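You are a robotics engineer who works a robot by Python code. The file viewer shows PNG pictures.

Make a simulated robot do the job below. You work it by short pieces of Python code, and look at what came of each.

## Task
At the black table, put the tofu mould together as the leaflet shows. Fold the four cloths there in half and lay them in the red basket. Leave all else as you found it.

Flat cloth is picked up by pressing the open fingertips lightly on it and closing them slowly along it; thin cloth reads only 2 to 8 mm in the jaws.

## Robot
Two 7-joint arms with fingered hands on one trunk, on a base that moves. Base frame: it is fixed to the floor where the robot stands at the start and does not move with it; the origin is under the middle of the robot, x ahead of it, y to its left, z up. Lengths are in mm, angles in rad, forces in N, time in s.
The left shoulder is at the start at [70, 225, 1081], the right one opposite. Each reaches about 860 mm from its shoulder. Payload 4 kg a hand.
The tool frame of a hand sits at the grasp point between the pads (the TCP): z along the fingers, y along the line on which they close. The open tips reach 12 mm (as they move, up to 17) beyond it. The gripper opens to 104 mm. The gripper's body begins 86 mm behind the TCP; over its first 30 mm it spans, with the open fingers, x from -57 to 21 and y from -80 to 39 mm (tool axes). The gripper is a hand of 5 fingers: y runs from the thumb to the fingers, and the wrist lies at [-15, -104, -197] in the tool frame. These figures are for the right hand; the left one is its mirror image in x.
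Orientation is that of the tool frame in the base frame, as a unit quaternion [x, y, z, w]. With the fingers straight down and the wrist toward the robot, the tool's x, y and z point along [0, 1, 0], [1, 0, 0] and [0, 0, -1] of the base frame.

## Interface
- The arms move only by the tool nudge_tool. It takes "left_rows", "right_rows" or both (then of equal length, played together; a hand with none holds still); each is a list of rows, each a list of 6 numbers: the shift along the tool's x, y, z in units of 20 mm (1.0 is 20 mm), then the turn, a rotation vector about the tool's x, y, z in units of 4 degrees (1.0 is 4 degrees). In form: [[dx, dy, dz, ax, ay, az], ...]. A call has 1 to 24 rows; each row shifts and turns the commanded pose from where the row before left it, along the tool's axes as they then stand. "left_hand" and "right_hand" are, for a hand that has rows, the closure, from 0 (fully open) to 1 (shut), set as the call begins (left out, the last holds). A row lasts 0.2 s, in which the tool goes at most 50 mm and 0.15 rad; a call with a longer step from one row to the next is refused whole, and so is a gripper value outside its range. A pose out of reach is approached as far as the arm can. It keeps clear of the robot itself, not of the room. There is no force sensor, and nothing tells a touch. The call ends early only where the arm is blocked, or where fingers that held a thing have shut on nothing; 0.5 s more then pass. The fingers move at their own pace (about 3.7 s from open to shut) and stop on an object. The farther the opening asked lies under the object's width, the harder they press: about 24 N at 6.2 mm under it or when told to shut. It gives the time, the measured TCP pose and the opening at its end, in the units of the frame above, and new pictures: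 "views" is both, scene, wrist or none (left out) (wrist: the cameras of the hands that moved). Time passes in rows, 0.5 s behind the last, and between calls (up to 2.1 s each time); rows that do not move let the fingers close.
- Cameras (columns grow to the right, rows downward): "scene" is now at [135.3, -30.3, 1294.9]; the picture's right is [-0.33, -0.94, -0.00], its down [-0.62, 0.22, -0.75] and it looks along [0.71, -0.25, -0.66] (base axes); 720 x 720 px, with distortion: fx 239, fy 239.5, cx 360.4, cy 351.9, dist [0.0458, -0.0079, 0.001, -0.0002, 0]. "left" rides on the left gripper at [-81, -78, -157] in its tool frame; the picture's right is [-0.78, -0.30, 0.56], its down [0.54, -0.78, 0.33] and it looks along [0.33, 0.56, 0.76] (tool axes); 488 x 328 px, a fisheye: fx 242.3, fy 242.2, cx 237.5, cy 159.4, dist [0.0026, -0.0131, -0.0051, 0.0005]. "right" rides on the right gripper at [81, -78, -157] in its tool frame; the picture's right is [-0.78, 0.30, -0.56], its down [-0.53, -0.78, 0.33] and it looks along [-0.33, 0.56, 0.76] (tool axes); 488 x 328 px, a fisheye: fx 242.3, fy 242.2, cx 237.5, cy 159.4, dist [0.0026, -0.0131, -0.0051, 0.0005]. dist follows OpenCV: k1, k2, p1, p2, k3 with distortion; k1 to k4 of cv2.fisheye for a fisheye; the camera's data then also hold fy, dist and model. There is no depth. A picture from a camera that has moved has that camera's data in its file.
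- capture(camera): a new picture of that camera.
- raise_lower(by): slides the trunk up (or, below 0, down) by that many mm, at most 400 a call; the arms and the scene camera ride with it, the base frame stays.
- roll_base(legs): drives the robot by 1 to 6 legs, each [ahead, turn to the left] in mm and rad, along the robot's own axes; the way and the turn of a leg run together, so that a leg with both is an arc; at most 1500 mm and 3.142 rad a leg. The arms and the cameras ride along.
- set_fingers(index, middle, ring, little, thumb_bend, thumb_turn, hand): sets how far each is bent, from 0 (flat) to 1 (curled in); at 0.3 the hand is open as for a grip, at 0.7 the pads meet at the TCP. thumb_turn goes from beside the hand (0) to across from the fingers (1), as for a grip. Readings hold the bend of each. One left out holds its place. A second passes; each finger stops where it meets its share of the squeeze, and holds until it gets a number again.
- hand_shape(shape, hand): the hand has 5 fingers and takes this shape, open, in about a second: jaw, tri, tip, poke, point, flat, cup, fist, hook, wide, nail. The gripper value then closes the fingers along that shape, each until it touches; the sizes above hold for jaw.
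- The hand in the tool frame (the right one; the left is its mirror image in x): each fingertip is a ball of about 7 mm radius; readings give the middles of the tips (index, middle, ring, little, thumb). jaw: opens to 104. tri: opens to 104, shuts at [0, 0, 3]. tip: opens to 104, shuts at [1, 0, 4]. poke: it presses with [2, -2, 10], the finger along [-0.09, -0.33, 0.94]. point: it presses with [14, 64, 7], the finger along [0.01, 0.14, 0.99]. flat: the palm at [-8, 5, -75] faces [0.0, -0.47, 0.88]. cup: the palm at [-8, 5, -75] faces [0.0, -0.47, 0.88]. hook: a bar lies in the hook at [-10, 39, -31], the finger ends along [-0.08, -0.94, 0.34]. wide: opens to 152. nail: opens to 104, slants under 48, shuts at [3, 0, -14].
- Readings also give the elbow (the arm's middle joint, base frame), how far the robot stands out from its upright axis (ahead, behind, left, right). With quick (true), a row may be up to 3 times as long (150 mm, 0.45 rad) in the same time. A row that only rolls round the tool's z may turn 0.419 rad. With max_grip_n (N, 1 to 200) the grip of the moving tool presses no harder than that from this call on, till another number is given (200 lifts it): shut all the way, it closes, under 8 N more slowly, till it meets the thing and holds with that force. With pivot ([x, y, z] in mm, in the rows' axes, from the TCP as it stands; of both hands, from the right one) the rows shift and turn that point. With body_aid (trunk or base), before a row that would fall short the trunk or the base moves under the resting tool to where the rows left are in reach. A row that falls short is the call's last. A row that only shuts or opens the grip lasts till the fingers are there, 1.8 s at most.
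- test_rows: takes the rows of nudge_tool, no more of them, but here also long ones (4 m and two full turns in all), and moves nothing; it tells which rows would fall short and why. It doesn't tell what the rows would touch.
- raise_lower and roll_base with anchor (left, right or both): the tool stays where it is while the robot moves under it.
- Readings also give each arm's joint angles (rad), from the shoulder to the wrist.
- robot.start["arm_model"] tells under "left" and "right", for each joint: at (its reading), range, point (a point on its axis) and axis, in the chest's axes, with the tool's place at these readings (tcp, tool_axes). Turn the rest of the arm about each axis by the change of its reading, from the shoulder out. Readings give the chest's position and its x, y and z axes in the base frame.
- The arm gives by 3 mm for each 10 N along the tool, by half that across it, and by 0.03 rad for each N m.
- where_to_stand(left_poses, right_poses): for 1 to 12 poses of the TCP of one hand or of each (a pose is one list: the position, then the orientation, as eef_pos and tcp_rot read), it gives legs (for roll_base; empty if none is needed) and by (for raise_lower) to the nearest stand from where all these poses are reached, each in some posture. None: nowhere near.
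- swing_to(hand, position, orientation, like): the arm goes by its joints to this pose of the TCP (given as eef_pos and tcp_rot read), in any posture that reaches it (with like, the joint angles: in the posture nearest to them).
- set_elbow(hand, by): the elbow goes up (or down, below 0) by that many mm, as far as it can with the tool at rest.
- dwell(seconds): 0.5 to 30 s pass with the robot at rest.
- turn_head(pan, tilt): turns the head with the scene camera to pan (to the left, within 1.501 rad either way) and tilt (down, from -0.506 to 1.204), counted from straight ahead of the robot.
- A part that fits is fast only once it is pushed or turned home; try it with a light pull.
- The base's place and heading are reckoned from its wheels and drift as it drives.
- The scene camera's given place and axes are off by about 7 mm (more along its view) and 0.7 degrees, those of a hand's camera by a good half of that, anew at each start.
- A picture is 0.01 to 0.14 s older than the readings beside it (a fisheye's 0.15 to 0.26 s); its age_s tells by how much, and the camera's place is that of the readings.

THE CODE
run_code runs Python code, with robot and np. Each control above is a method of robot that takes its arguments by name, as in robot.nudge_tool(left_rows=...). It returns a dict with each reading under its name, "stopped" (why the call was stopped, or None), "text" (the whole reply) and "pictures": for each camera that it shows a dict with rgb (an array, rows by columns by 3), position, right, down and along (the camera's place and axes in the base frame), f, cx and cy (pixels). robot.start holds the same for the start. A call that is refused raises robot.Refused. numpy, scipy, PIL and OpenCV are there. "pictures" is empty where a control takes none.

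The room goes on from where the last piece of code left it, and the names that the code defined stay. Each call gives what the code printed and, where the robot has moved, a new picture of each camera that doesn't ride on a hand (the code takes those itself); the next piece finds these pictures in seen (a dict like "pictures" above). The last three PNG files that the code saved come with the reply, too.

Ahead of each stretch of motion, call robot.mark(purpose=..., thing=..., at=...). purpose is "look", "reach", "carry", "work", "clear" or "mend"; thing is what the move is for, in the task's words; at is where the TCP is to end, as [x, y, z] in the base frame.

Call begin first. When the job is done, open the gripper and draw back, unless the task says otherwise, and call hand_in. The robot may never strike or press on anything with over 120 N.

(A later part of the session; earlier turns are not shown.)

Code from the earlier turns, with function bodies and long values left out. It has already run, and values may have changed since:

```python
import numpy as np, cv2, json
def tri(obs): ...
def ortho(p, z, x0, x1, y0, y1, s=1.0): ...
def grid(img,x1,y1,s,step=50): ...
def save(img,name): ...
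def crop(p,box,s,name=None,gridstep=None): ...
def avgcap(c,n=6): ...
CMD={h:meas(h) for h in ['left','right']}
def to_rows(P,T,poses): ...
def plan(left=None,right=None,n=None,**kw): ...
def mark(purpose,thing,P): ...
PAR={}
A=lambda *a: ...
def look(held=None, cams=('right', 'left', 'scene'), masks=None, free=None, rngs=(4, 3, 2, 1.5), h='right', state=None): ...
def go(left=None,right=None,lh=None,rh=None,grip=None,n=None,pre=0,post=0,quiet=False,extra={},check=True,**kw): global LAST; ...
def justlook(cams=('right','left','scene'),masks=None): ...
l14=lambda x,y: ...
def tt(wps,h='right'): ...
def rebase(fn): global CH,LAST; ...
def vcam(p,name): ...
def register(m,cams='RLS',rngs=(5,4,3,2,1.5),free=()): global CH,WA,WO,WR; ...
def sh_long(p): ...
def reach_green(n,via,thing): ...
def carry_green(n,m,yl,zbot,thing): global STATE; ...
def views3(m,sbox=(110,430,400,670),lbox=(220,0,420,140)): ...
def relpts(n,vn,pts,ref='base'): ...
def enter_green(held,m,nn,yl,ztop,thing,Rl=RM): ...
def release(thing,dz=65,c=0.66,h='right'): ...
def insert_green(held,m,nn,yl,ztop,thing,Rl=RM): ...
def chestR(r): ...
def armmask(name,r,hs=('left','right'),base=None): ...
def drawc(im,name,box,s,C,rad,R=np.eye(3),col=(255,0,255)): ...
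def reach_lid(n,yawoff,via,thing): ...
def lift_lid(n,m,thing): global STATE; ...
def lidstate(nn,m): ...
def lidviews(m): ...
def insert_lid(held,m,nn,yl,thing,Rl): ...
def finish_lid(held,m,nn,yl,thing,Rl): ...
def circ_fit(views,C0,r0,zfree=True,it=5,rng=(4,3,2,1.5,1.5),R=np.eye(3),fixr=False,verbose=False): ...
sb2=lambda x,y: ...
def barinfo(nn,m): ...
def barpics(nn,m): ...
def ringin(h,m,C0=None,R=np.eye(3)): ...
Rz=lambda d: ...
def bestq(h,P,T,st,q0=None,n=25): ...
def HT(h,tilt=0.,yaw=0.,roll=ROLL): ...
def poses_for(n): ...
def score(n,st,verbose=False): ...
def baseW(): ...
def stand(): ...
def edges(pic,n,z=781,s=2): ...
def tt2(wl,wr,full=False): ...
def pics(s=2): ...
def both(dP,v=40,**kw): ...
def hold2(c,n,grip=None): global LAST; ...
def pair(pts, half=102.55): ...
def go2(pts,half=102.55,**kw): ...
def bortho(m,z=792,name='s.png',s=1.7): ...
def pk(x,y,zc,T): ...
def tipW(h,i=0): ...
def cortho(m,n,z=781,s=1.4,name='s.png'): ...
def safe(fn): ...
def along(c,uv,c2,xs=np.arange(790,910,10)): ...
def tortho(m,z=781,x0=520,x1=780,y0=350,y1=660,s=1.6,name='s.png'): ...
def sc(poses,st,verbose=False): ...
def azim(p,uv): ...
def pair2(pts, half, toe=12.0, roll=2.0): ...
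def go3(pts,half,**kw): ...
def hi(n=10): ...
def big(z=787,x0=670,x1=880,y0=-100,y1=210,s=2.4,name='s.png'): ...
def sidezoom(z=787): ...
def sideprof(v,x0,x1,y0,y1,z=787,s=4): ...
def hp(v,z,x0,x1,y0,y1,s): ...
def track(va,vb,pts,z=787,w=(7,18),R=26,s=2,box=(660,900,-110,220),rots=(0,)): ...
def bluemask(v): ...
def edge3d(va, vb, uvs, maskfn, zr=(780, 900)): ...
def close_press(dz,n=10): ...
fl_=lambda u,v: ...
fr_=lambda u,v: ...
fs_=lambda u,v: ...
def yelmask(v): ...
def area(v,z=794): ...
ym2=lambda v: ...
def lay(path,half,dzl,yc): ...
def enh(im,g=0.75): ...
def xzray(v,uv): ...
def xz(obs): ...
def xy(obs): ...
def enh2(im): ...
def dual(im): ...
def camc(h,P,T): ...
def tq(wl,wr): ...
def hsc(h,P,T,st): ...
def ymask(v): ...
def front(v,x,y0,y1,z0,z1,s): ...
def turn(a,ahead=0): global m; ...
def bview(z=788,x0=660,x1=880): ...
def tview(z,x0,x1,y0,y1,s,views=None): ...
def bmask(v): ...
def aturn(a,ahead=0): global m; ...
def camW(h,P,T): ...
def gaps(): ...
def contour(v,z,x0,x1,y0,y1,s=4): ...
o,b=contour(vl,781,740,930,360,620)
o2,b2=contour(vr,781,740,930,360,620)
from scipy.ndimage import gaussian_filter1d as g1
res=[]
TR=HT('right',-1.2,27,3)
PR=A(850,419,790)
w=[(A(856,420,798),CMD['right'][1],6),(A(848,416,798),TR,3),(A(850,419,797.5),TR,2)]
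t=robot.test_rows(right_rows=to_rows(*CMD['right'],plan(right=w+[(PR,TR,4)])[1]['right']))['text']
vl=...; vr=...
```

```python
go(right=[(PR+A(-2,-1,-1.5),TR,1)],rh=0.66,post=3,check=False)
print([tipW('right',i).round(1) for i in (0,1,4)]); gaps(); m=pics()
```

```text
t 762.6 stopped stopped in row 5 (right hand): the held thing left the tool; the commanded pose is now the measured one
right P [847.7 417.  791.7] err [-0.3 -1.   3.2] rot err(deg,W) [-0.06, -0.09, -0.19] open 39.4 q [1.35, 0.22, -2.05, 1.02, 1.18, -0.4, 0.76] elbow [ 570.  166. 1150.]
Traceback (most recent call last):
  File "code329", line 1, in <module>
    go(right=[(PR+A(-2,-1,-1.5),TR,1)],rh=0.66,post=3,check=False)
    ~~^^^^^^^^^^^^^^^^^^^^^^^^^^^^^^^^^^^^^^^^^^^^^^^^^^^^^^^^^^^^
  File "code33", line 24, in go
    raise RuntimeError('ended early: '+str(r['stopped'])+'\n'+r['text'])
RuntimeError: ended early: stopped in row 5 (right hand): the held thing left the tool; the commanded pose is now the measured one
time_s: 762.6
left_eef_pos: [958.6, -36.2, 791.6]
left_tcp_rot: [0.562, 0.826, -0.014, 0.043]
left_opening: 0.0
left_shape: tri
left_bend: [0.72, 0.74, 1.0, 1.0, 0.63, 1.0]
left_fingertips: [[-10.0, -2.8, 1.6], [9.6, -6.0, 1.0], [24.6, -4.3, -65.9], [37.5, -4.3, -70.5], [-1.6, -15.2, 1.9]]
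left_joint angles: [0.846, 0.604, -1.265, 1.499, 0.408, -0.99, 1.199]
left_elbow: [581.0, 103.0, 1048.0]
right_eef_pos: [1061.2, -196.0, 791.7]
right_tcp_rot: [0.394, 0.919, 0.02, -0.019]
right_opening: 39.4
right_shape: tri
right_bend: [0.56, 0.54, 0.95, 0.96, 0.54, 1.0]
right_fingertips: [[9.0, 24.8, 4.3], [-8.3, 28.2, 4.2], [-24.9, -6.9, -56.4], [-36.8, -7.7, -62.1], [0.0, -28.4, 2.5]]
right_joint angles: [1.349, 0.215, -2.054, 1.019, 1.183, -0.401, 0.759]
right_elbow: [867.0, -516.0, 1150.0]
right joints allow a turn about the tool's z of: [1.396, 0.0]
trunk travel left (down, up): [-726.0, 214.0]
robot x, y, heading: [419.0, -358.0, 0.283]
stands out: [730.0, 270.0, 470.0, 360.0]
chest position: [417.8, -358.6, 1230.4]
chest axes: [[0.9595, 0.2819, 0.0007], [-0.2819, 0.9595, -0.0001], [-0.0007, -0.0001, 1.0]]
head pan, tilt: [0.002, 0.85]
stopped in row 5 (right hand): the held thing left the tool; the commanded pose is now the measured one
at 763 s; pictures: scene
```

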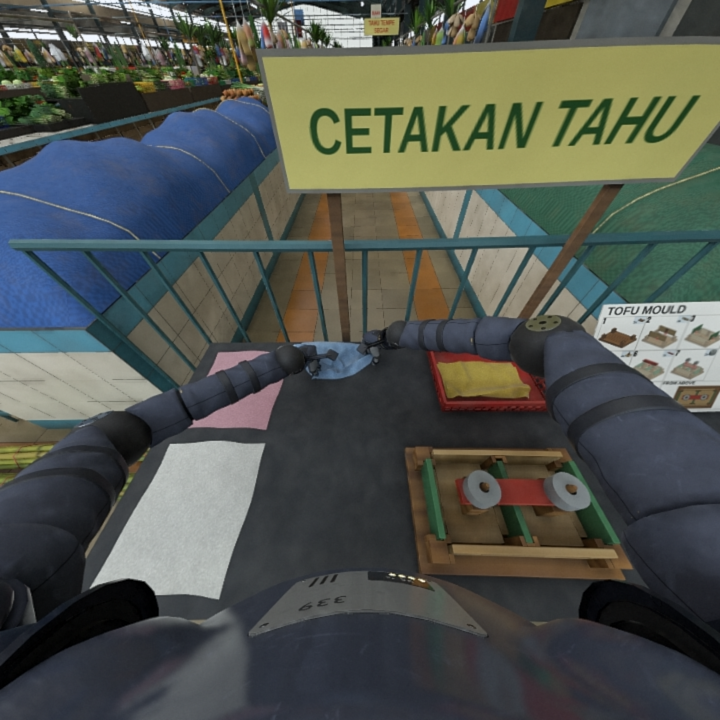

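```python
print([tipW('right',i).round(1) for i in (0,1,4)]); gaps(); m=pics(); vl,vr=hi(8)
tview(781,740,930,350,520,4)
```

```text
[array([865.8, 436.4, 788.4]), array([876.6, 422.5, 787.7]), array([822.4, 404.3, 788.6])]
left gap idx 12.4 mid 9.2 open 0.0 [[-10.0, -2.8, 1.6], [9.6, -6.0, 1.0], [-1.6, -15.2, 1.9]]
right gap idx 53.2 mid 56.6 open 39.4 [[9.0, 24.8, 4.3], [-8.3, 28.2, 4.2], [0.0, -28.4, 2.5]]
at 763 s; pictures: l.png, r.png, s.png
```

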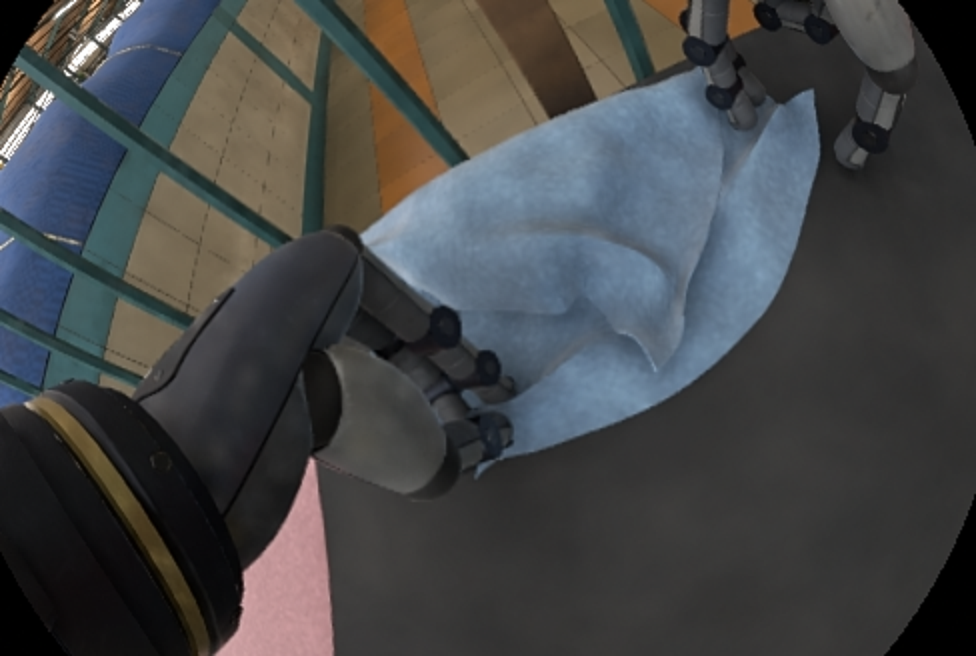

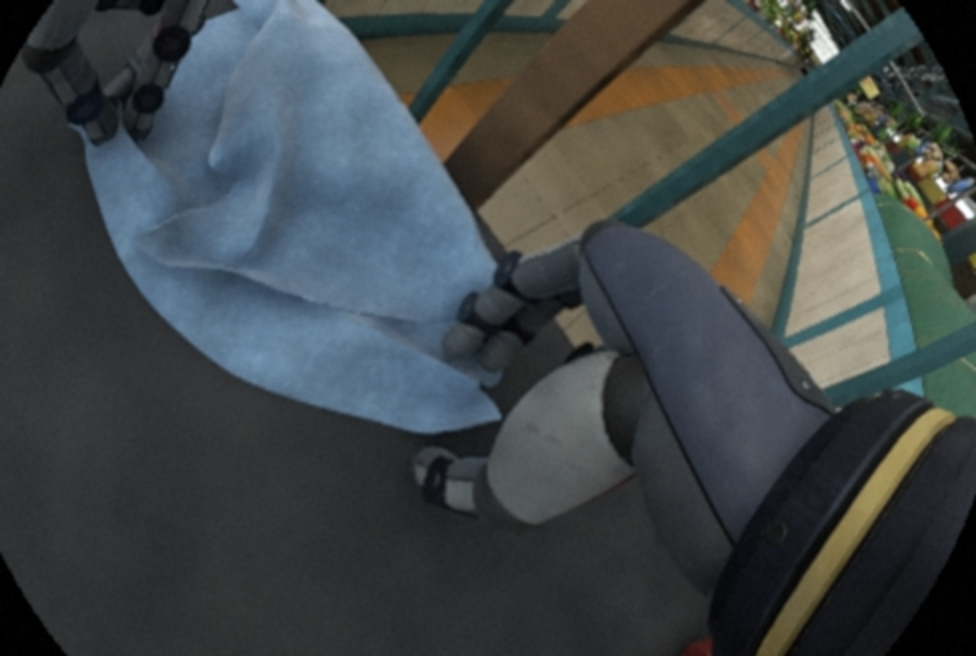

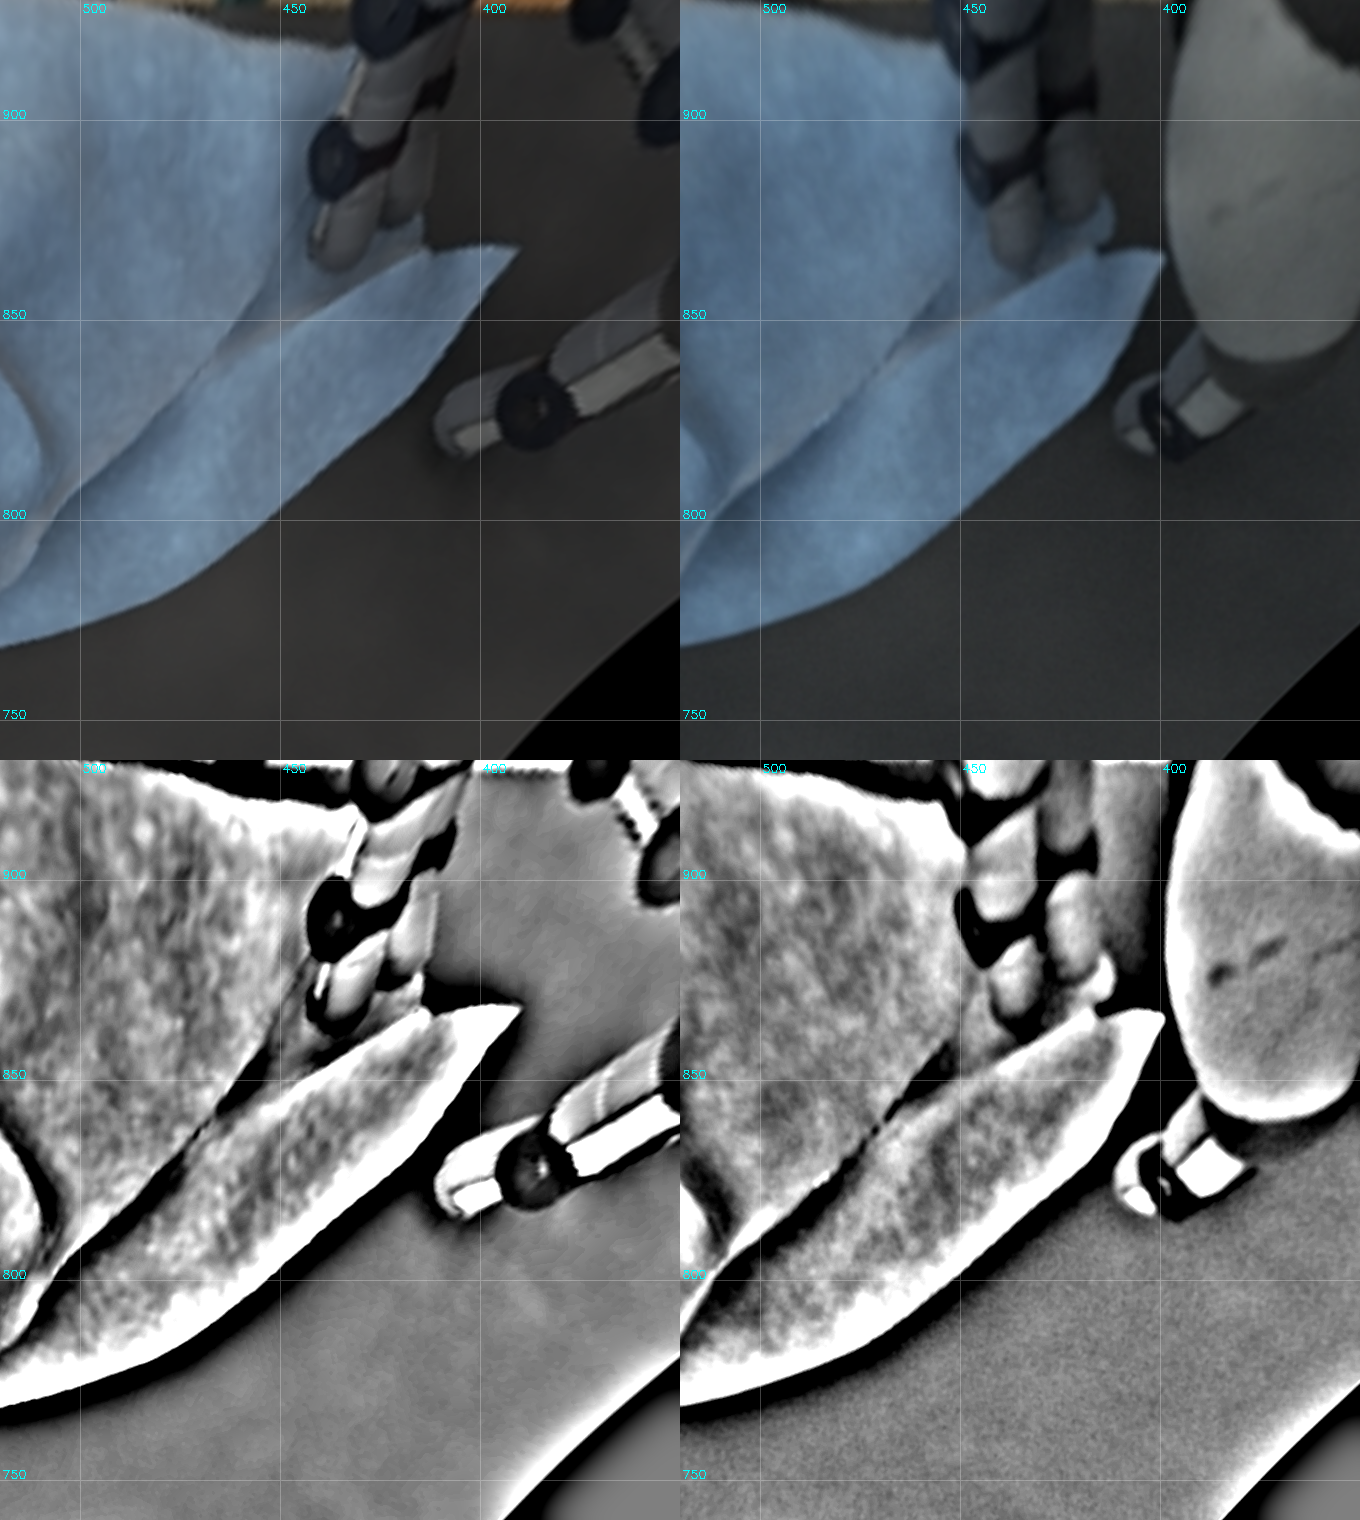

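```python
safe(lambda: go(right=[(A(849,420,789.3),TR,2)],rh=1.0,post=7,check=False))
gaps(); m=pics()
```

```text
t 766.9 stopped None
right P [848.1 420.8 792.7] err [-0.9  0.8  3.4] rot err(deg,W) [-0.08, 0.08, -0.19] open 0.0 q [1.35, 0.21, -2.05, 1.01, 1.2, -0.4, 0.74] elbow [ 570.  169. 1149.]
left gap idx 12.4 mid 9.2 open 0.0 [[-10.0, -2.8, 1.6], [9.6, -6.0, 1.0], [-1.6, -15.2, 1.9]]
right gap idx 9.7 mid 12.9 open 0.0 [[7.6, 0.8, 3.8], [-8.5, 4.0, 4.1], [-1.0, -8.9, 4.0]]
at 767 s; pictures: scene, l.png, r.png
```

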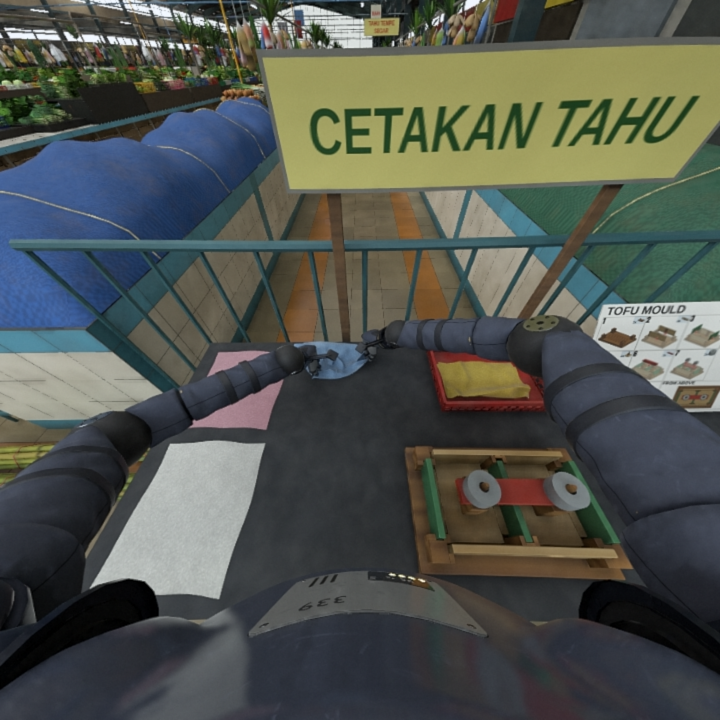

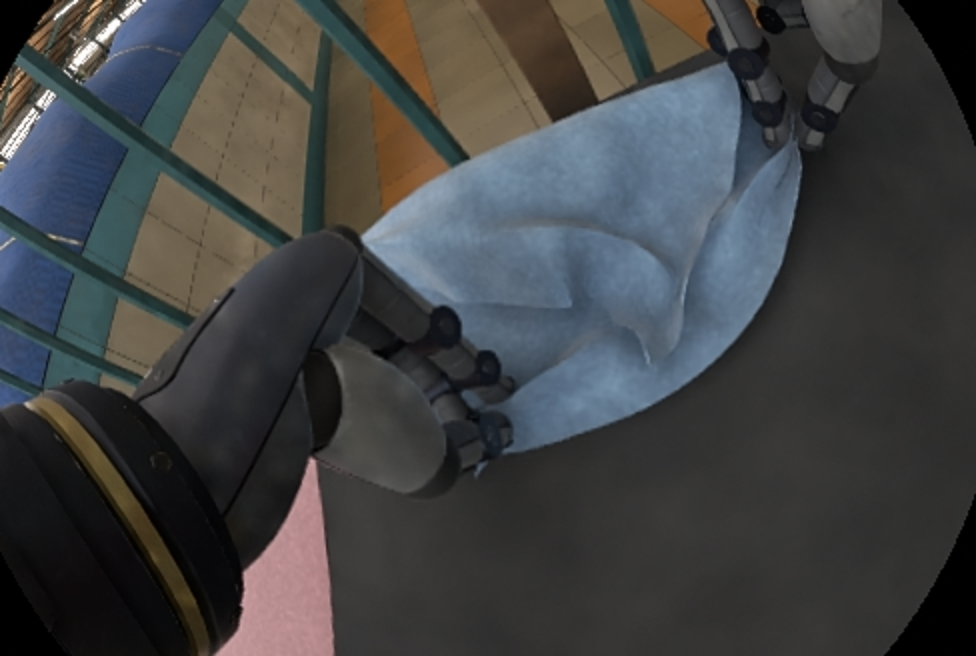

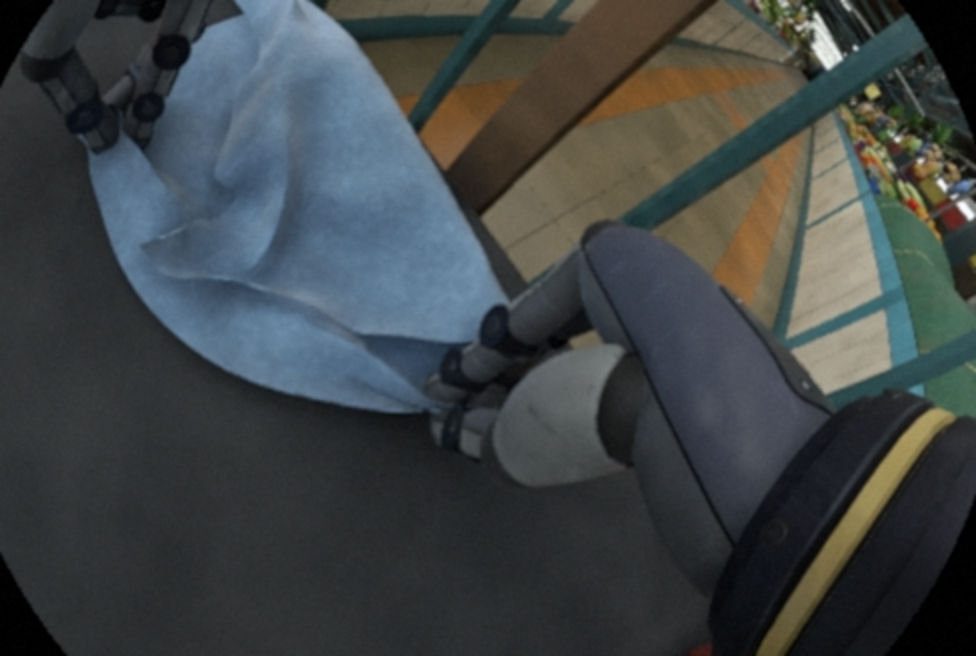

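```python
mark('carry','blue cloth',A(800,520,1055))
wl=[(A(794,600,825),HT('left',-5,4,5),10)]; wr=[(A(842,419,825),HT('right',-5,24,4),10)]
a,b=pair2([(805,512,900,-14,8,18),(790,518,985,-26,3,20),(800,520,1055,-34,0,16)],97,1,6.5)
wl+=a; wr+=b
print(tq(wl,wr))
r=safe(lambda: go(left=wl,right=wr,post=2))
gaps(); m=pics()
```

```text
every row is in reach
t 771.2 stopped None
left P [ 799.6  617.9 1058.3] err [-0.4  0.9  3.3] rot err(deg,W) [0.04, -0.16, -0.11] open 0.0 q [0.98, 0.91, -1.09, 2.1, 0.16, -1.07, 1.28] elbow [ 442.  920. 1117.]
right P [ 801.4  423.2 1054. ] err [ 1.4  0.2 -1. ] rot err(deg,W) [-0.25, 0.05, -0.12] open 0.0 q [1.46, 0.49, -1.68, 1.94, 0.16, -1.32, 1.7] elbow [ 551.   80. 1196.]
left gap idx 14.1 mid 8.8 open 0.0 [[-7.5, -0.7, 3.3], [9.6, -6.0, 1.0], [-1.1, -14.8, 1.6]]
right gap idx 9.7 mid 12.9 open 0.0 [[7.6, 0.8, 3.8], [-8.5, 4.0, 4.1], [-1.0, -8.9, 4.0]]
at 772 s; pictures: scene, l.png, r.png
```

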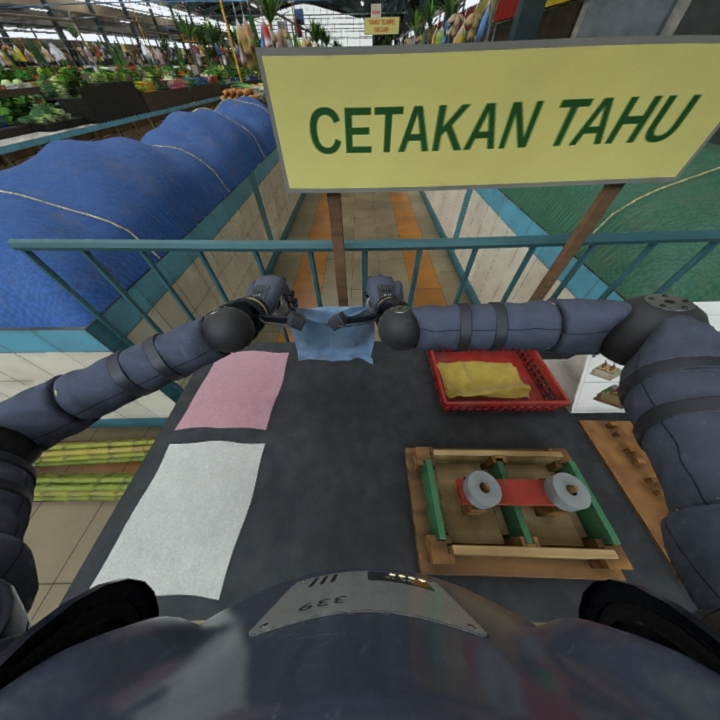

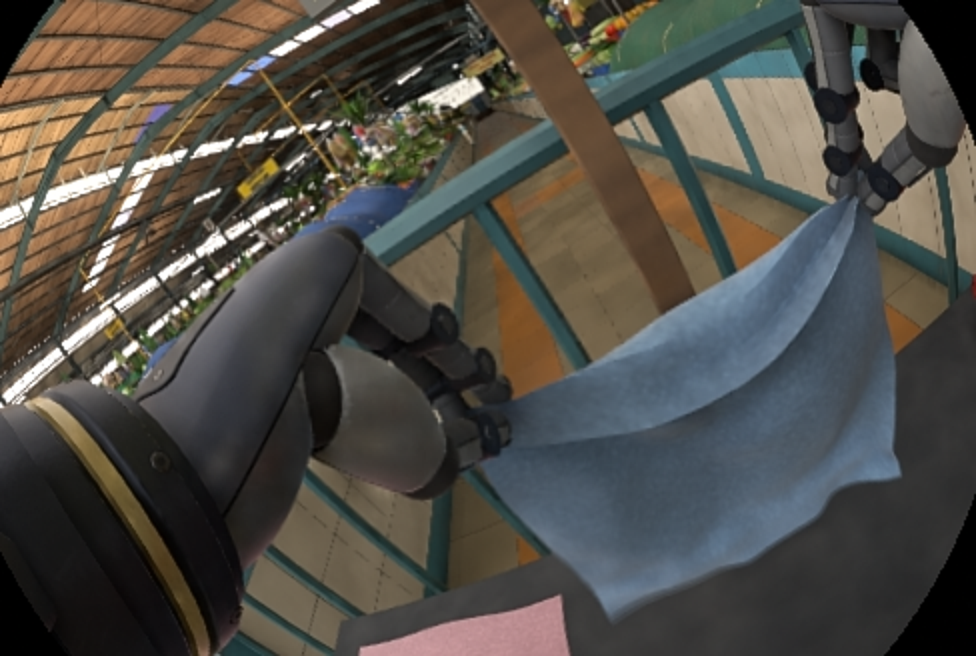

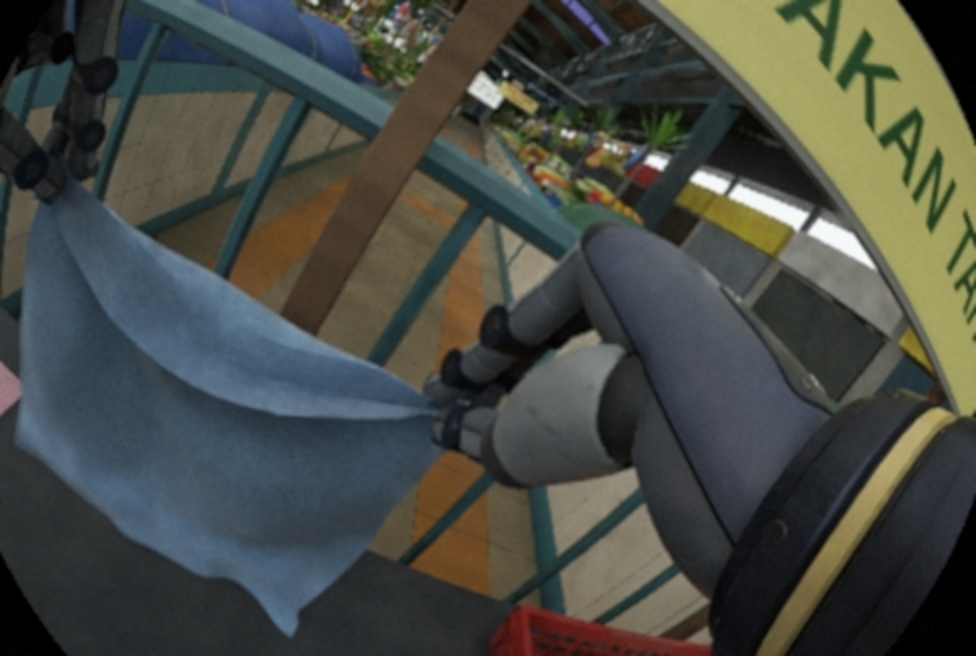

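```python
vl,vr=hi(8)
print(tri([(vl,(612/2,621/2)),(vr,(16/2,443/2))]), tri([(vl,(900/2,476/2)),(vr,(292/2,636/2))]))
save(np.hstack([front(v,800,360,680,770,1080,2.2) for v in (vl,vr)]),'s.png')
```

```text
(array([808. , 650.4, 826.2]), [array([0.3, 0.6]), array([ 0.3, -0.6])]) (array([806.9, 405.3, 798.5]), [array([0.4, 0.5]), array([ 0.1, -0.7])])
at 774 s; pictures: s.png
```

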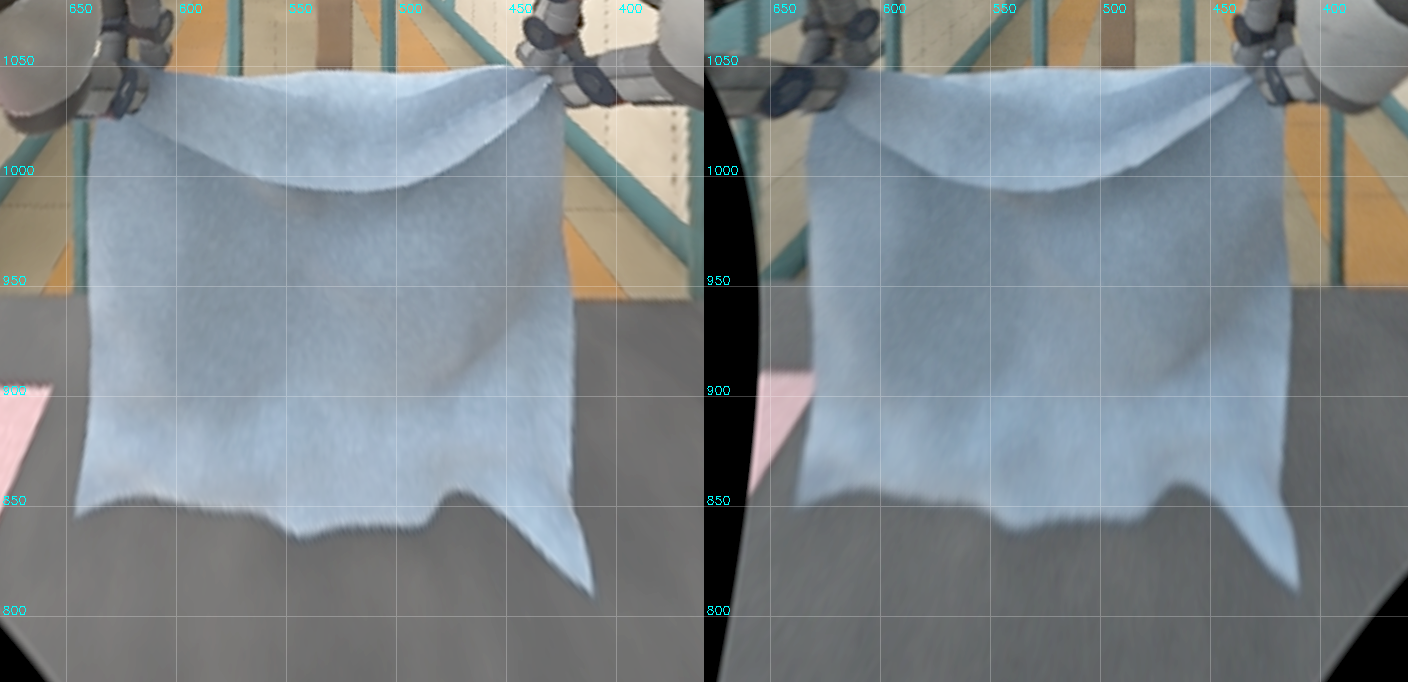

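```python
yc=520; half=98
pl=[(872,1030,-34,22),(868,992,-32,16),(830,952,-28,18),(768,892,-22,20),(705,836,-15,20),(662,808,-11,16),(628,799,-9,12)]
pr=[(872,1052,-34,22),(868,1015,-32,16),(828,973,-28,18),(758,908,-22,20),(688,846,-15,20),(640,811,-11,16),(604,799,-9,12)]
wl=[(A(x,yc+half,z),HT('left',t,-1,6.5),v) for x,z,t,v in pl]
wr=[(A(x,yc-half,z),HT('right',t,1,6.5),v) for x,z,t,v in pr]
t=tq(wl,wr); print(t)
if 'every' in t:
    mark('work','blue cloth',A(616,520,799))
    r=safe(lambda: go(left=wl,right=wr,post=1))
    gaps(); m=pics(); vl,vr=hi(8)
    tview(781,560,920,360,690,2)
```

```text
every row is in reach
t 780.1 stopped None
left P [627.6 619.2 802.6] err [-0.4  1.2  3.6] rot err(deg,W) [0.01, 0.06, 0.03] open 0.0 q [0.51, 0.96, -1.28, 2.13, -0.04, -1.04, 1.48] elbow [ 364.  930. 1055.]
right P [604.7 422.6 798.5] err [ 0.7  0.6 -0.5] rot err(deg,W) [0.0, 0.09, 0.06] open 0.0 q [1.02, 0.46, -1.92, 2.02, 0.02, -1.41, 1.93] elbow [ 508.   88. 1066.]
left gap idx 14.1 mid 8.8 open 0.0 [[-7.5, -0.7, 3.3], [9.6, -6.0, 1.0], [-1.1, -14.8, 1.6]]
right gap idx 11.3 mid 12.9 open 0.0 [[7.6, 2.4, 3.8], [-8.5, 4.0, 4.1], [-1.0, -8.9, 4.0]]
at 780 s; pictures: scene, l.png, r.png, s.png
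```

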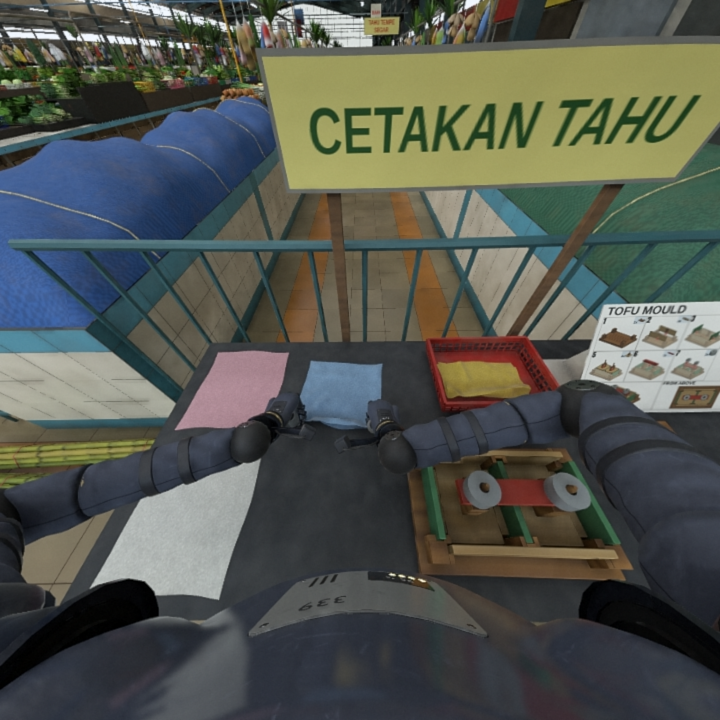

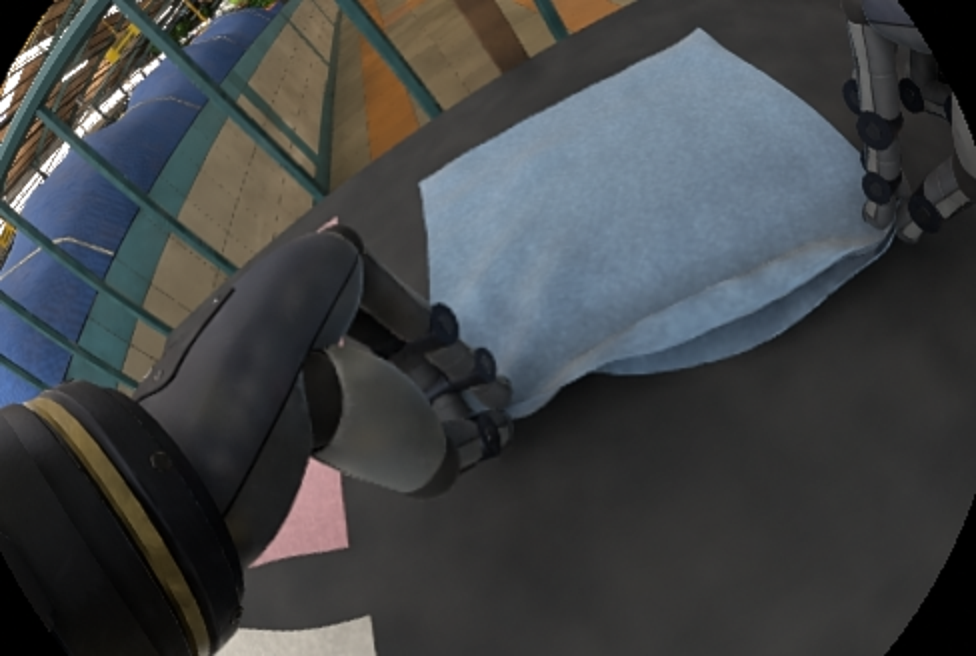

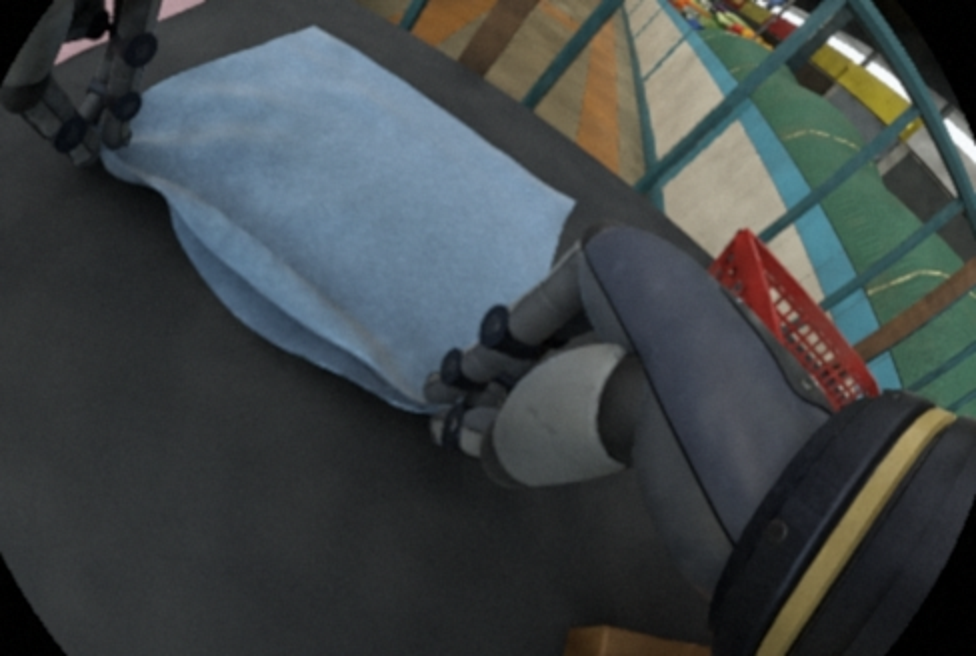

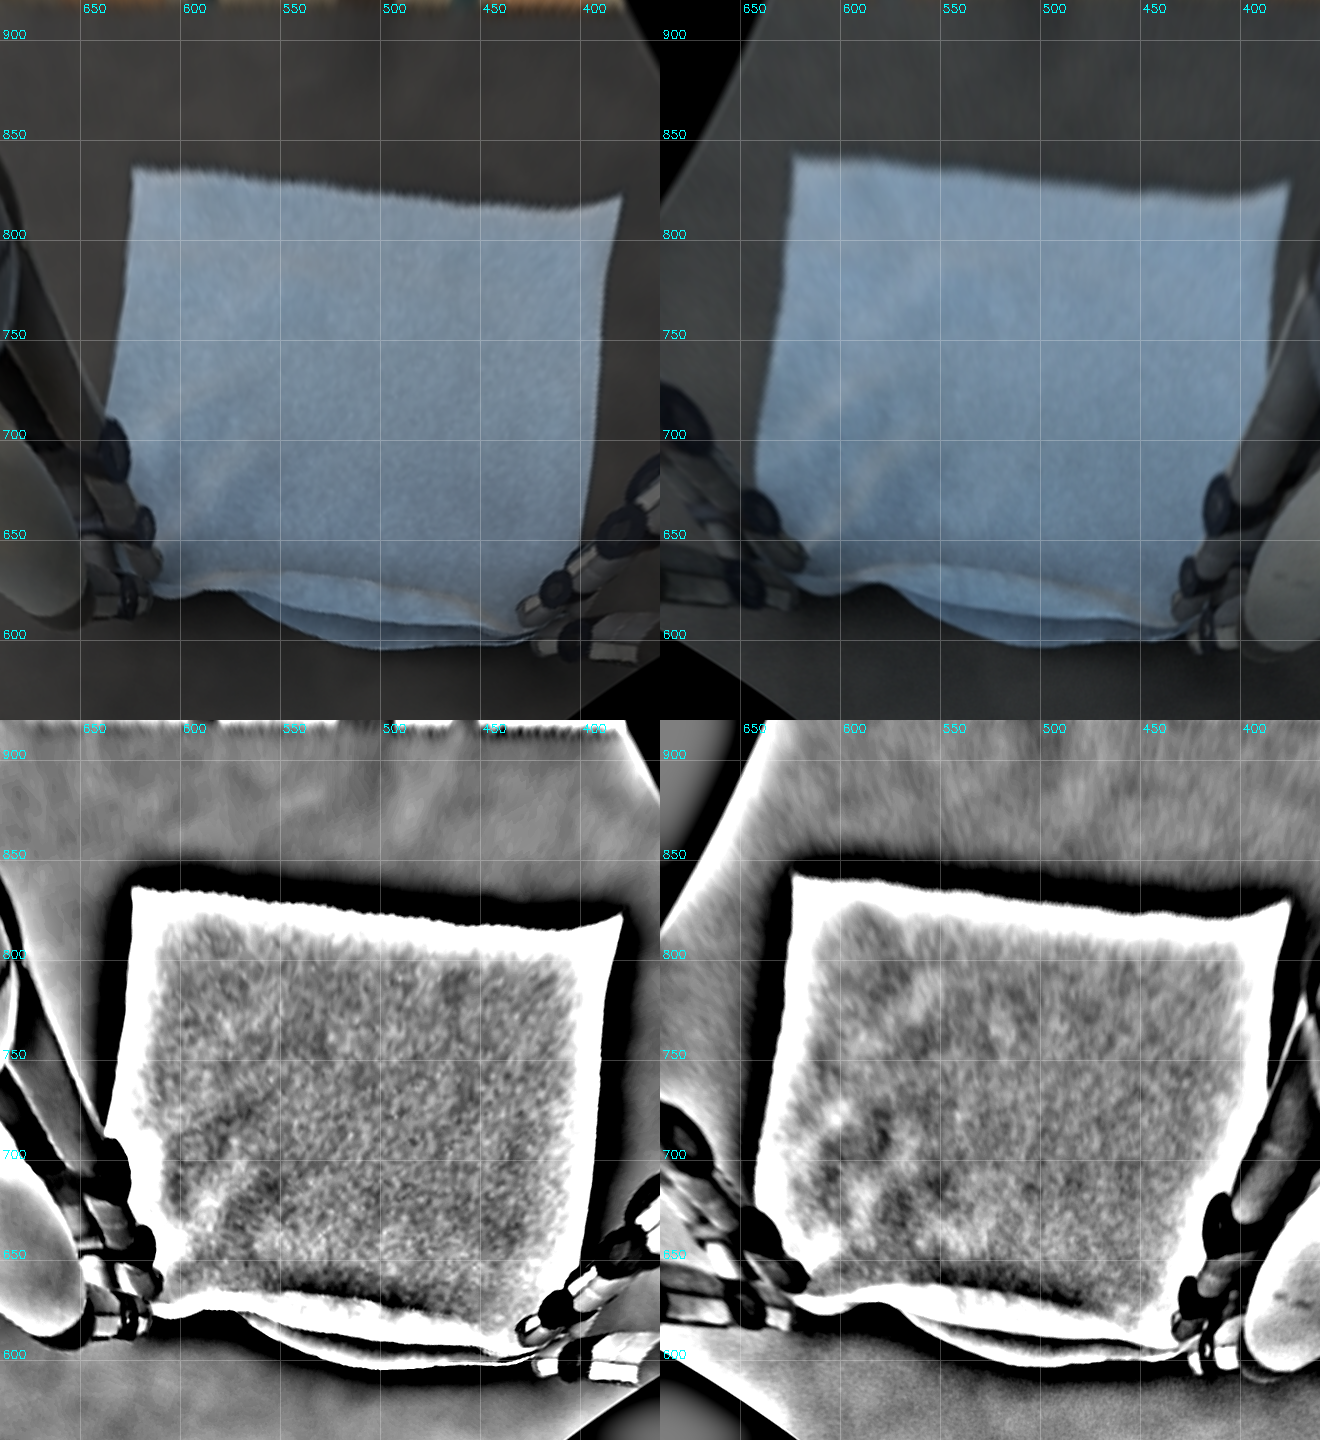

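```python
vl,vr=hi(16)
print(tri([(vl,(420/2,183/2)),(vr,(316/2,26/2))]), tri([(vl,(699/2,29/2)),(vr,(575/2,200/2))]))
a=crop(vl,(190,0,450,140),4); b_=crop(vr,(60,0,320,140),4)
save(np.vstack([enh(np.array(a),0.6),enh(np.array(b_),0.6)]),'s.png')
p,_=avgcap('scene',16); vs=dict(vcam(PAR,'S'+m)); vs['rgb']=p['rgb']
save(grid(ortho(vs,781,560,920,340,720,2.5),920,720,2.5),'l.png')
```

```text
(array([849.4, 624.8, 774.4]), [array([-0.5, -1.5]), array([-1.1,  1.1])]) (array([824.9, 377.2, 779.8]), [array([-0.5, -1.7]), array([-1.4,  1.1])])
at 780 s; pictures: s.png, l.png
```

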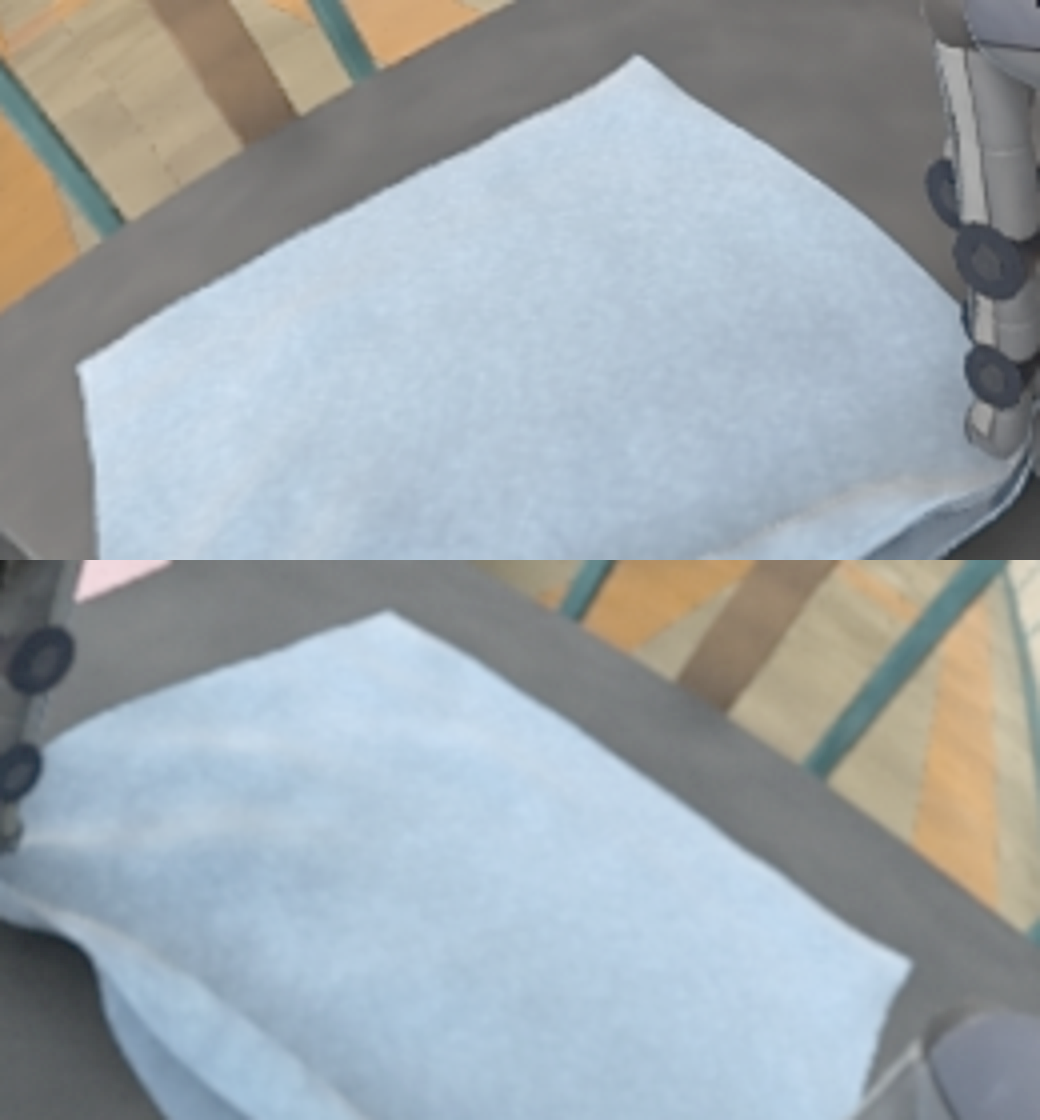

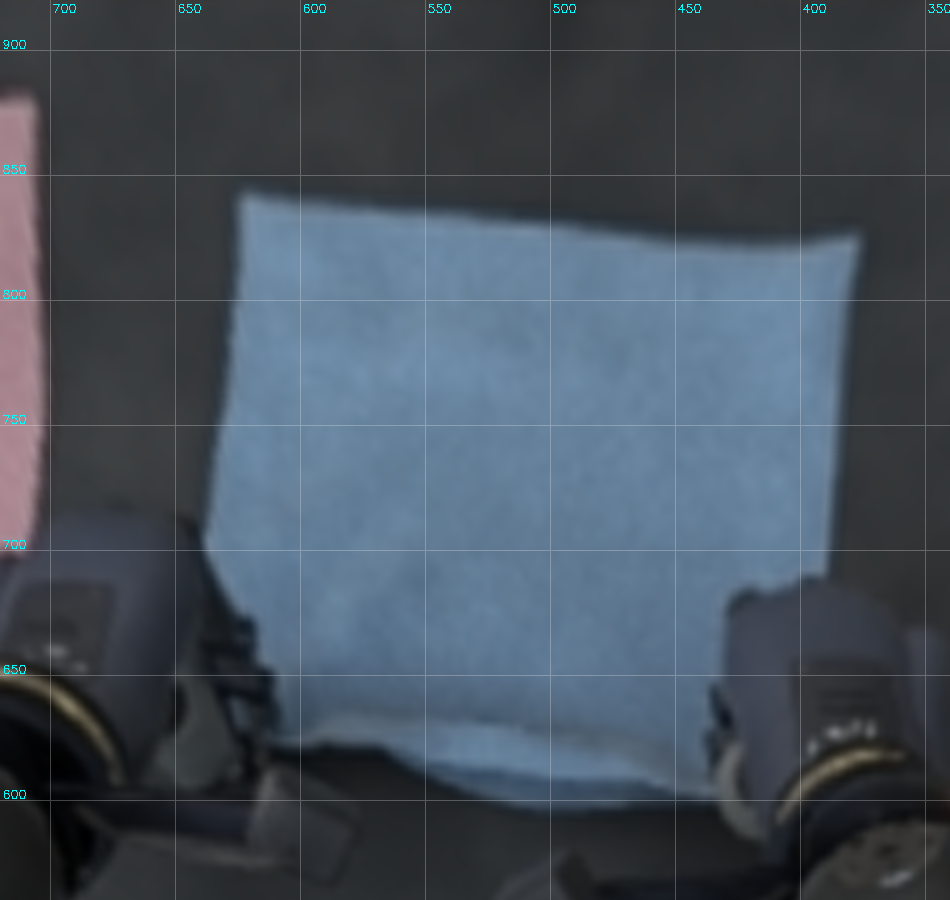

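```python
mark('clear','blue cloth',A(620,520,838))
L0,TL0=CMD['left']; R0,TR0=CMD['right']
safe(lambda: go(left=[(L0+A(-2,0,0),TL0,3)],right=[(R0+A(-2,0,0),TR0,3)],lh=0.70,rh=0.70,post=4,quiet=True,check=False))
TL=HT('left',-1.3,-6,5); TR=HT('right',-1.3,-4,5)
PL=A(700.5,618,789.5); PR=A(685,410,790.3)
print(np.linalg.norm(camW('left',PL,TL)-camW('right',PR,TR)))
mark('reach','blue cloth',(PL+PR)/2)
wl=[(L0+A(0,0,36),TL0,14),(PL+A(-15,0,45),TL,22),(PL+A(0,0,16),TL,16)]
wr=[(R0+A(0,0,38),TR0,14),(PR+A(-15,0,45),TR,22),(PR+A(0,0,16),TR,16)]
safe(lambda: go(left=wl,right=wr,lh=0.465,rh=0.465,post=1))
gaps(); m=pics(); vl,vr=hi(8)
tview(781,560,920,360,690,2)
```

```text
77.46526651560357
t 783.7 stopped None
left P [700.  618.5 809.6] err [-0.5  0.5  4.1] rot err(deg,W) [-0.1, -0.09, -0.21] open 55.1 q [0.75, 0.87, -1.29, 1.89, 0.4, -0.96, 1.16] elbow [ 418.  910. 1069.]
right P [685.6 410.2 805.8] err [ 0.6  0.2 -0.5] rot err(deg,W) [-0.07, 0.11, -0.12] open 54.5 q [1.11, 0.45, -1.78, 1.8, 0.36, -1.27, 1.77] elbow [ 526.   94. 1093.]
left gap idx 71.4 mid 71.4 open 55.1 [[-7.0, 35.3, 3.9], [9.3, 35.3, 2.9], [-0.2, -36.1, 2.6]]
right gap idx 71.6 mid 71.0 open 54.5 [[8.5, 35.2, 4.1], [-9.1, 34.6, 3.0], [-0.1, -36.4, 2.9]]
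at 784 s; pictures: scene, l.png, r.png, s.png
```

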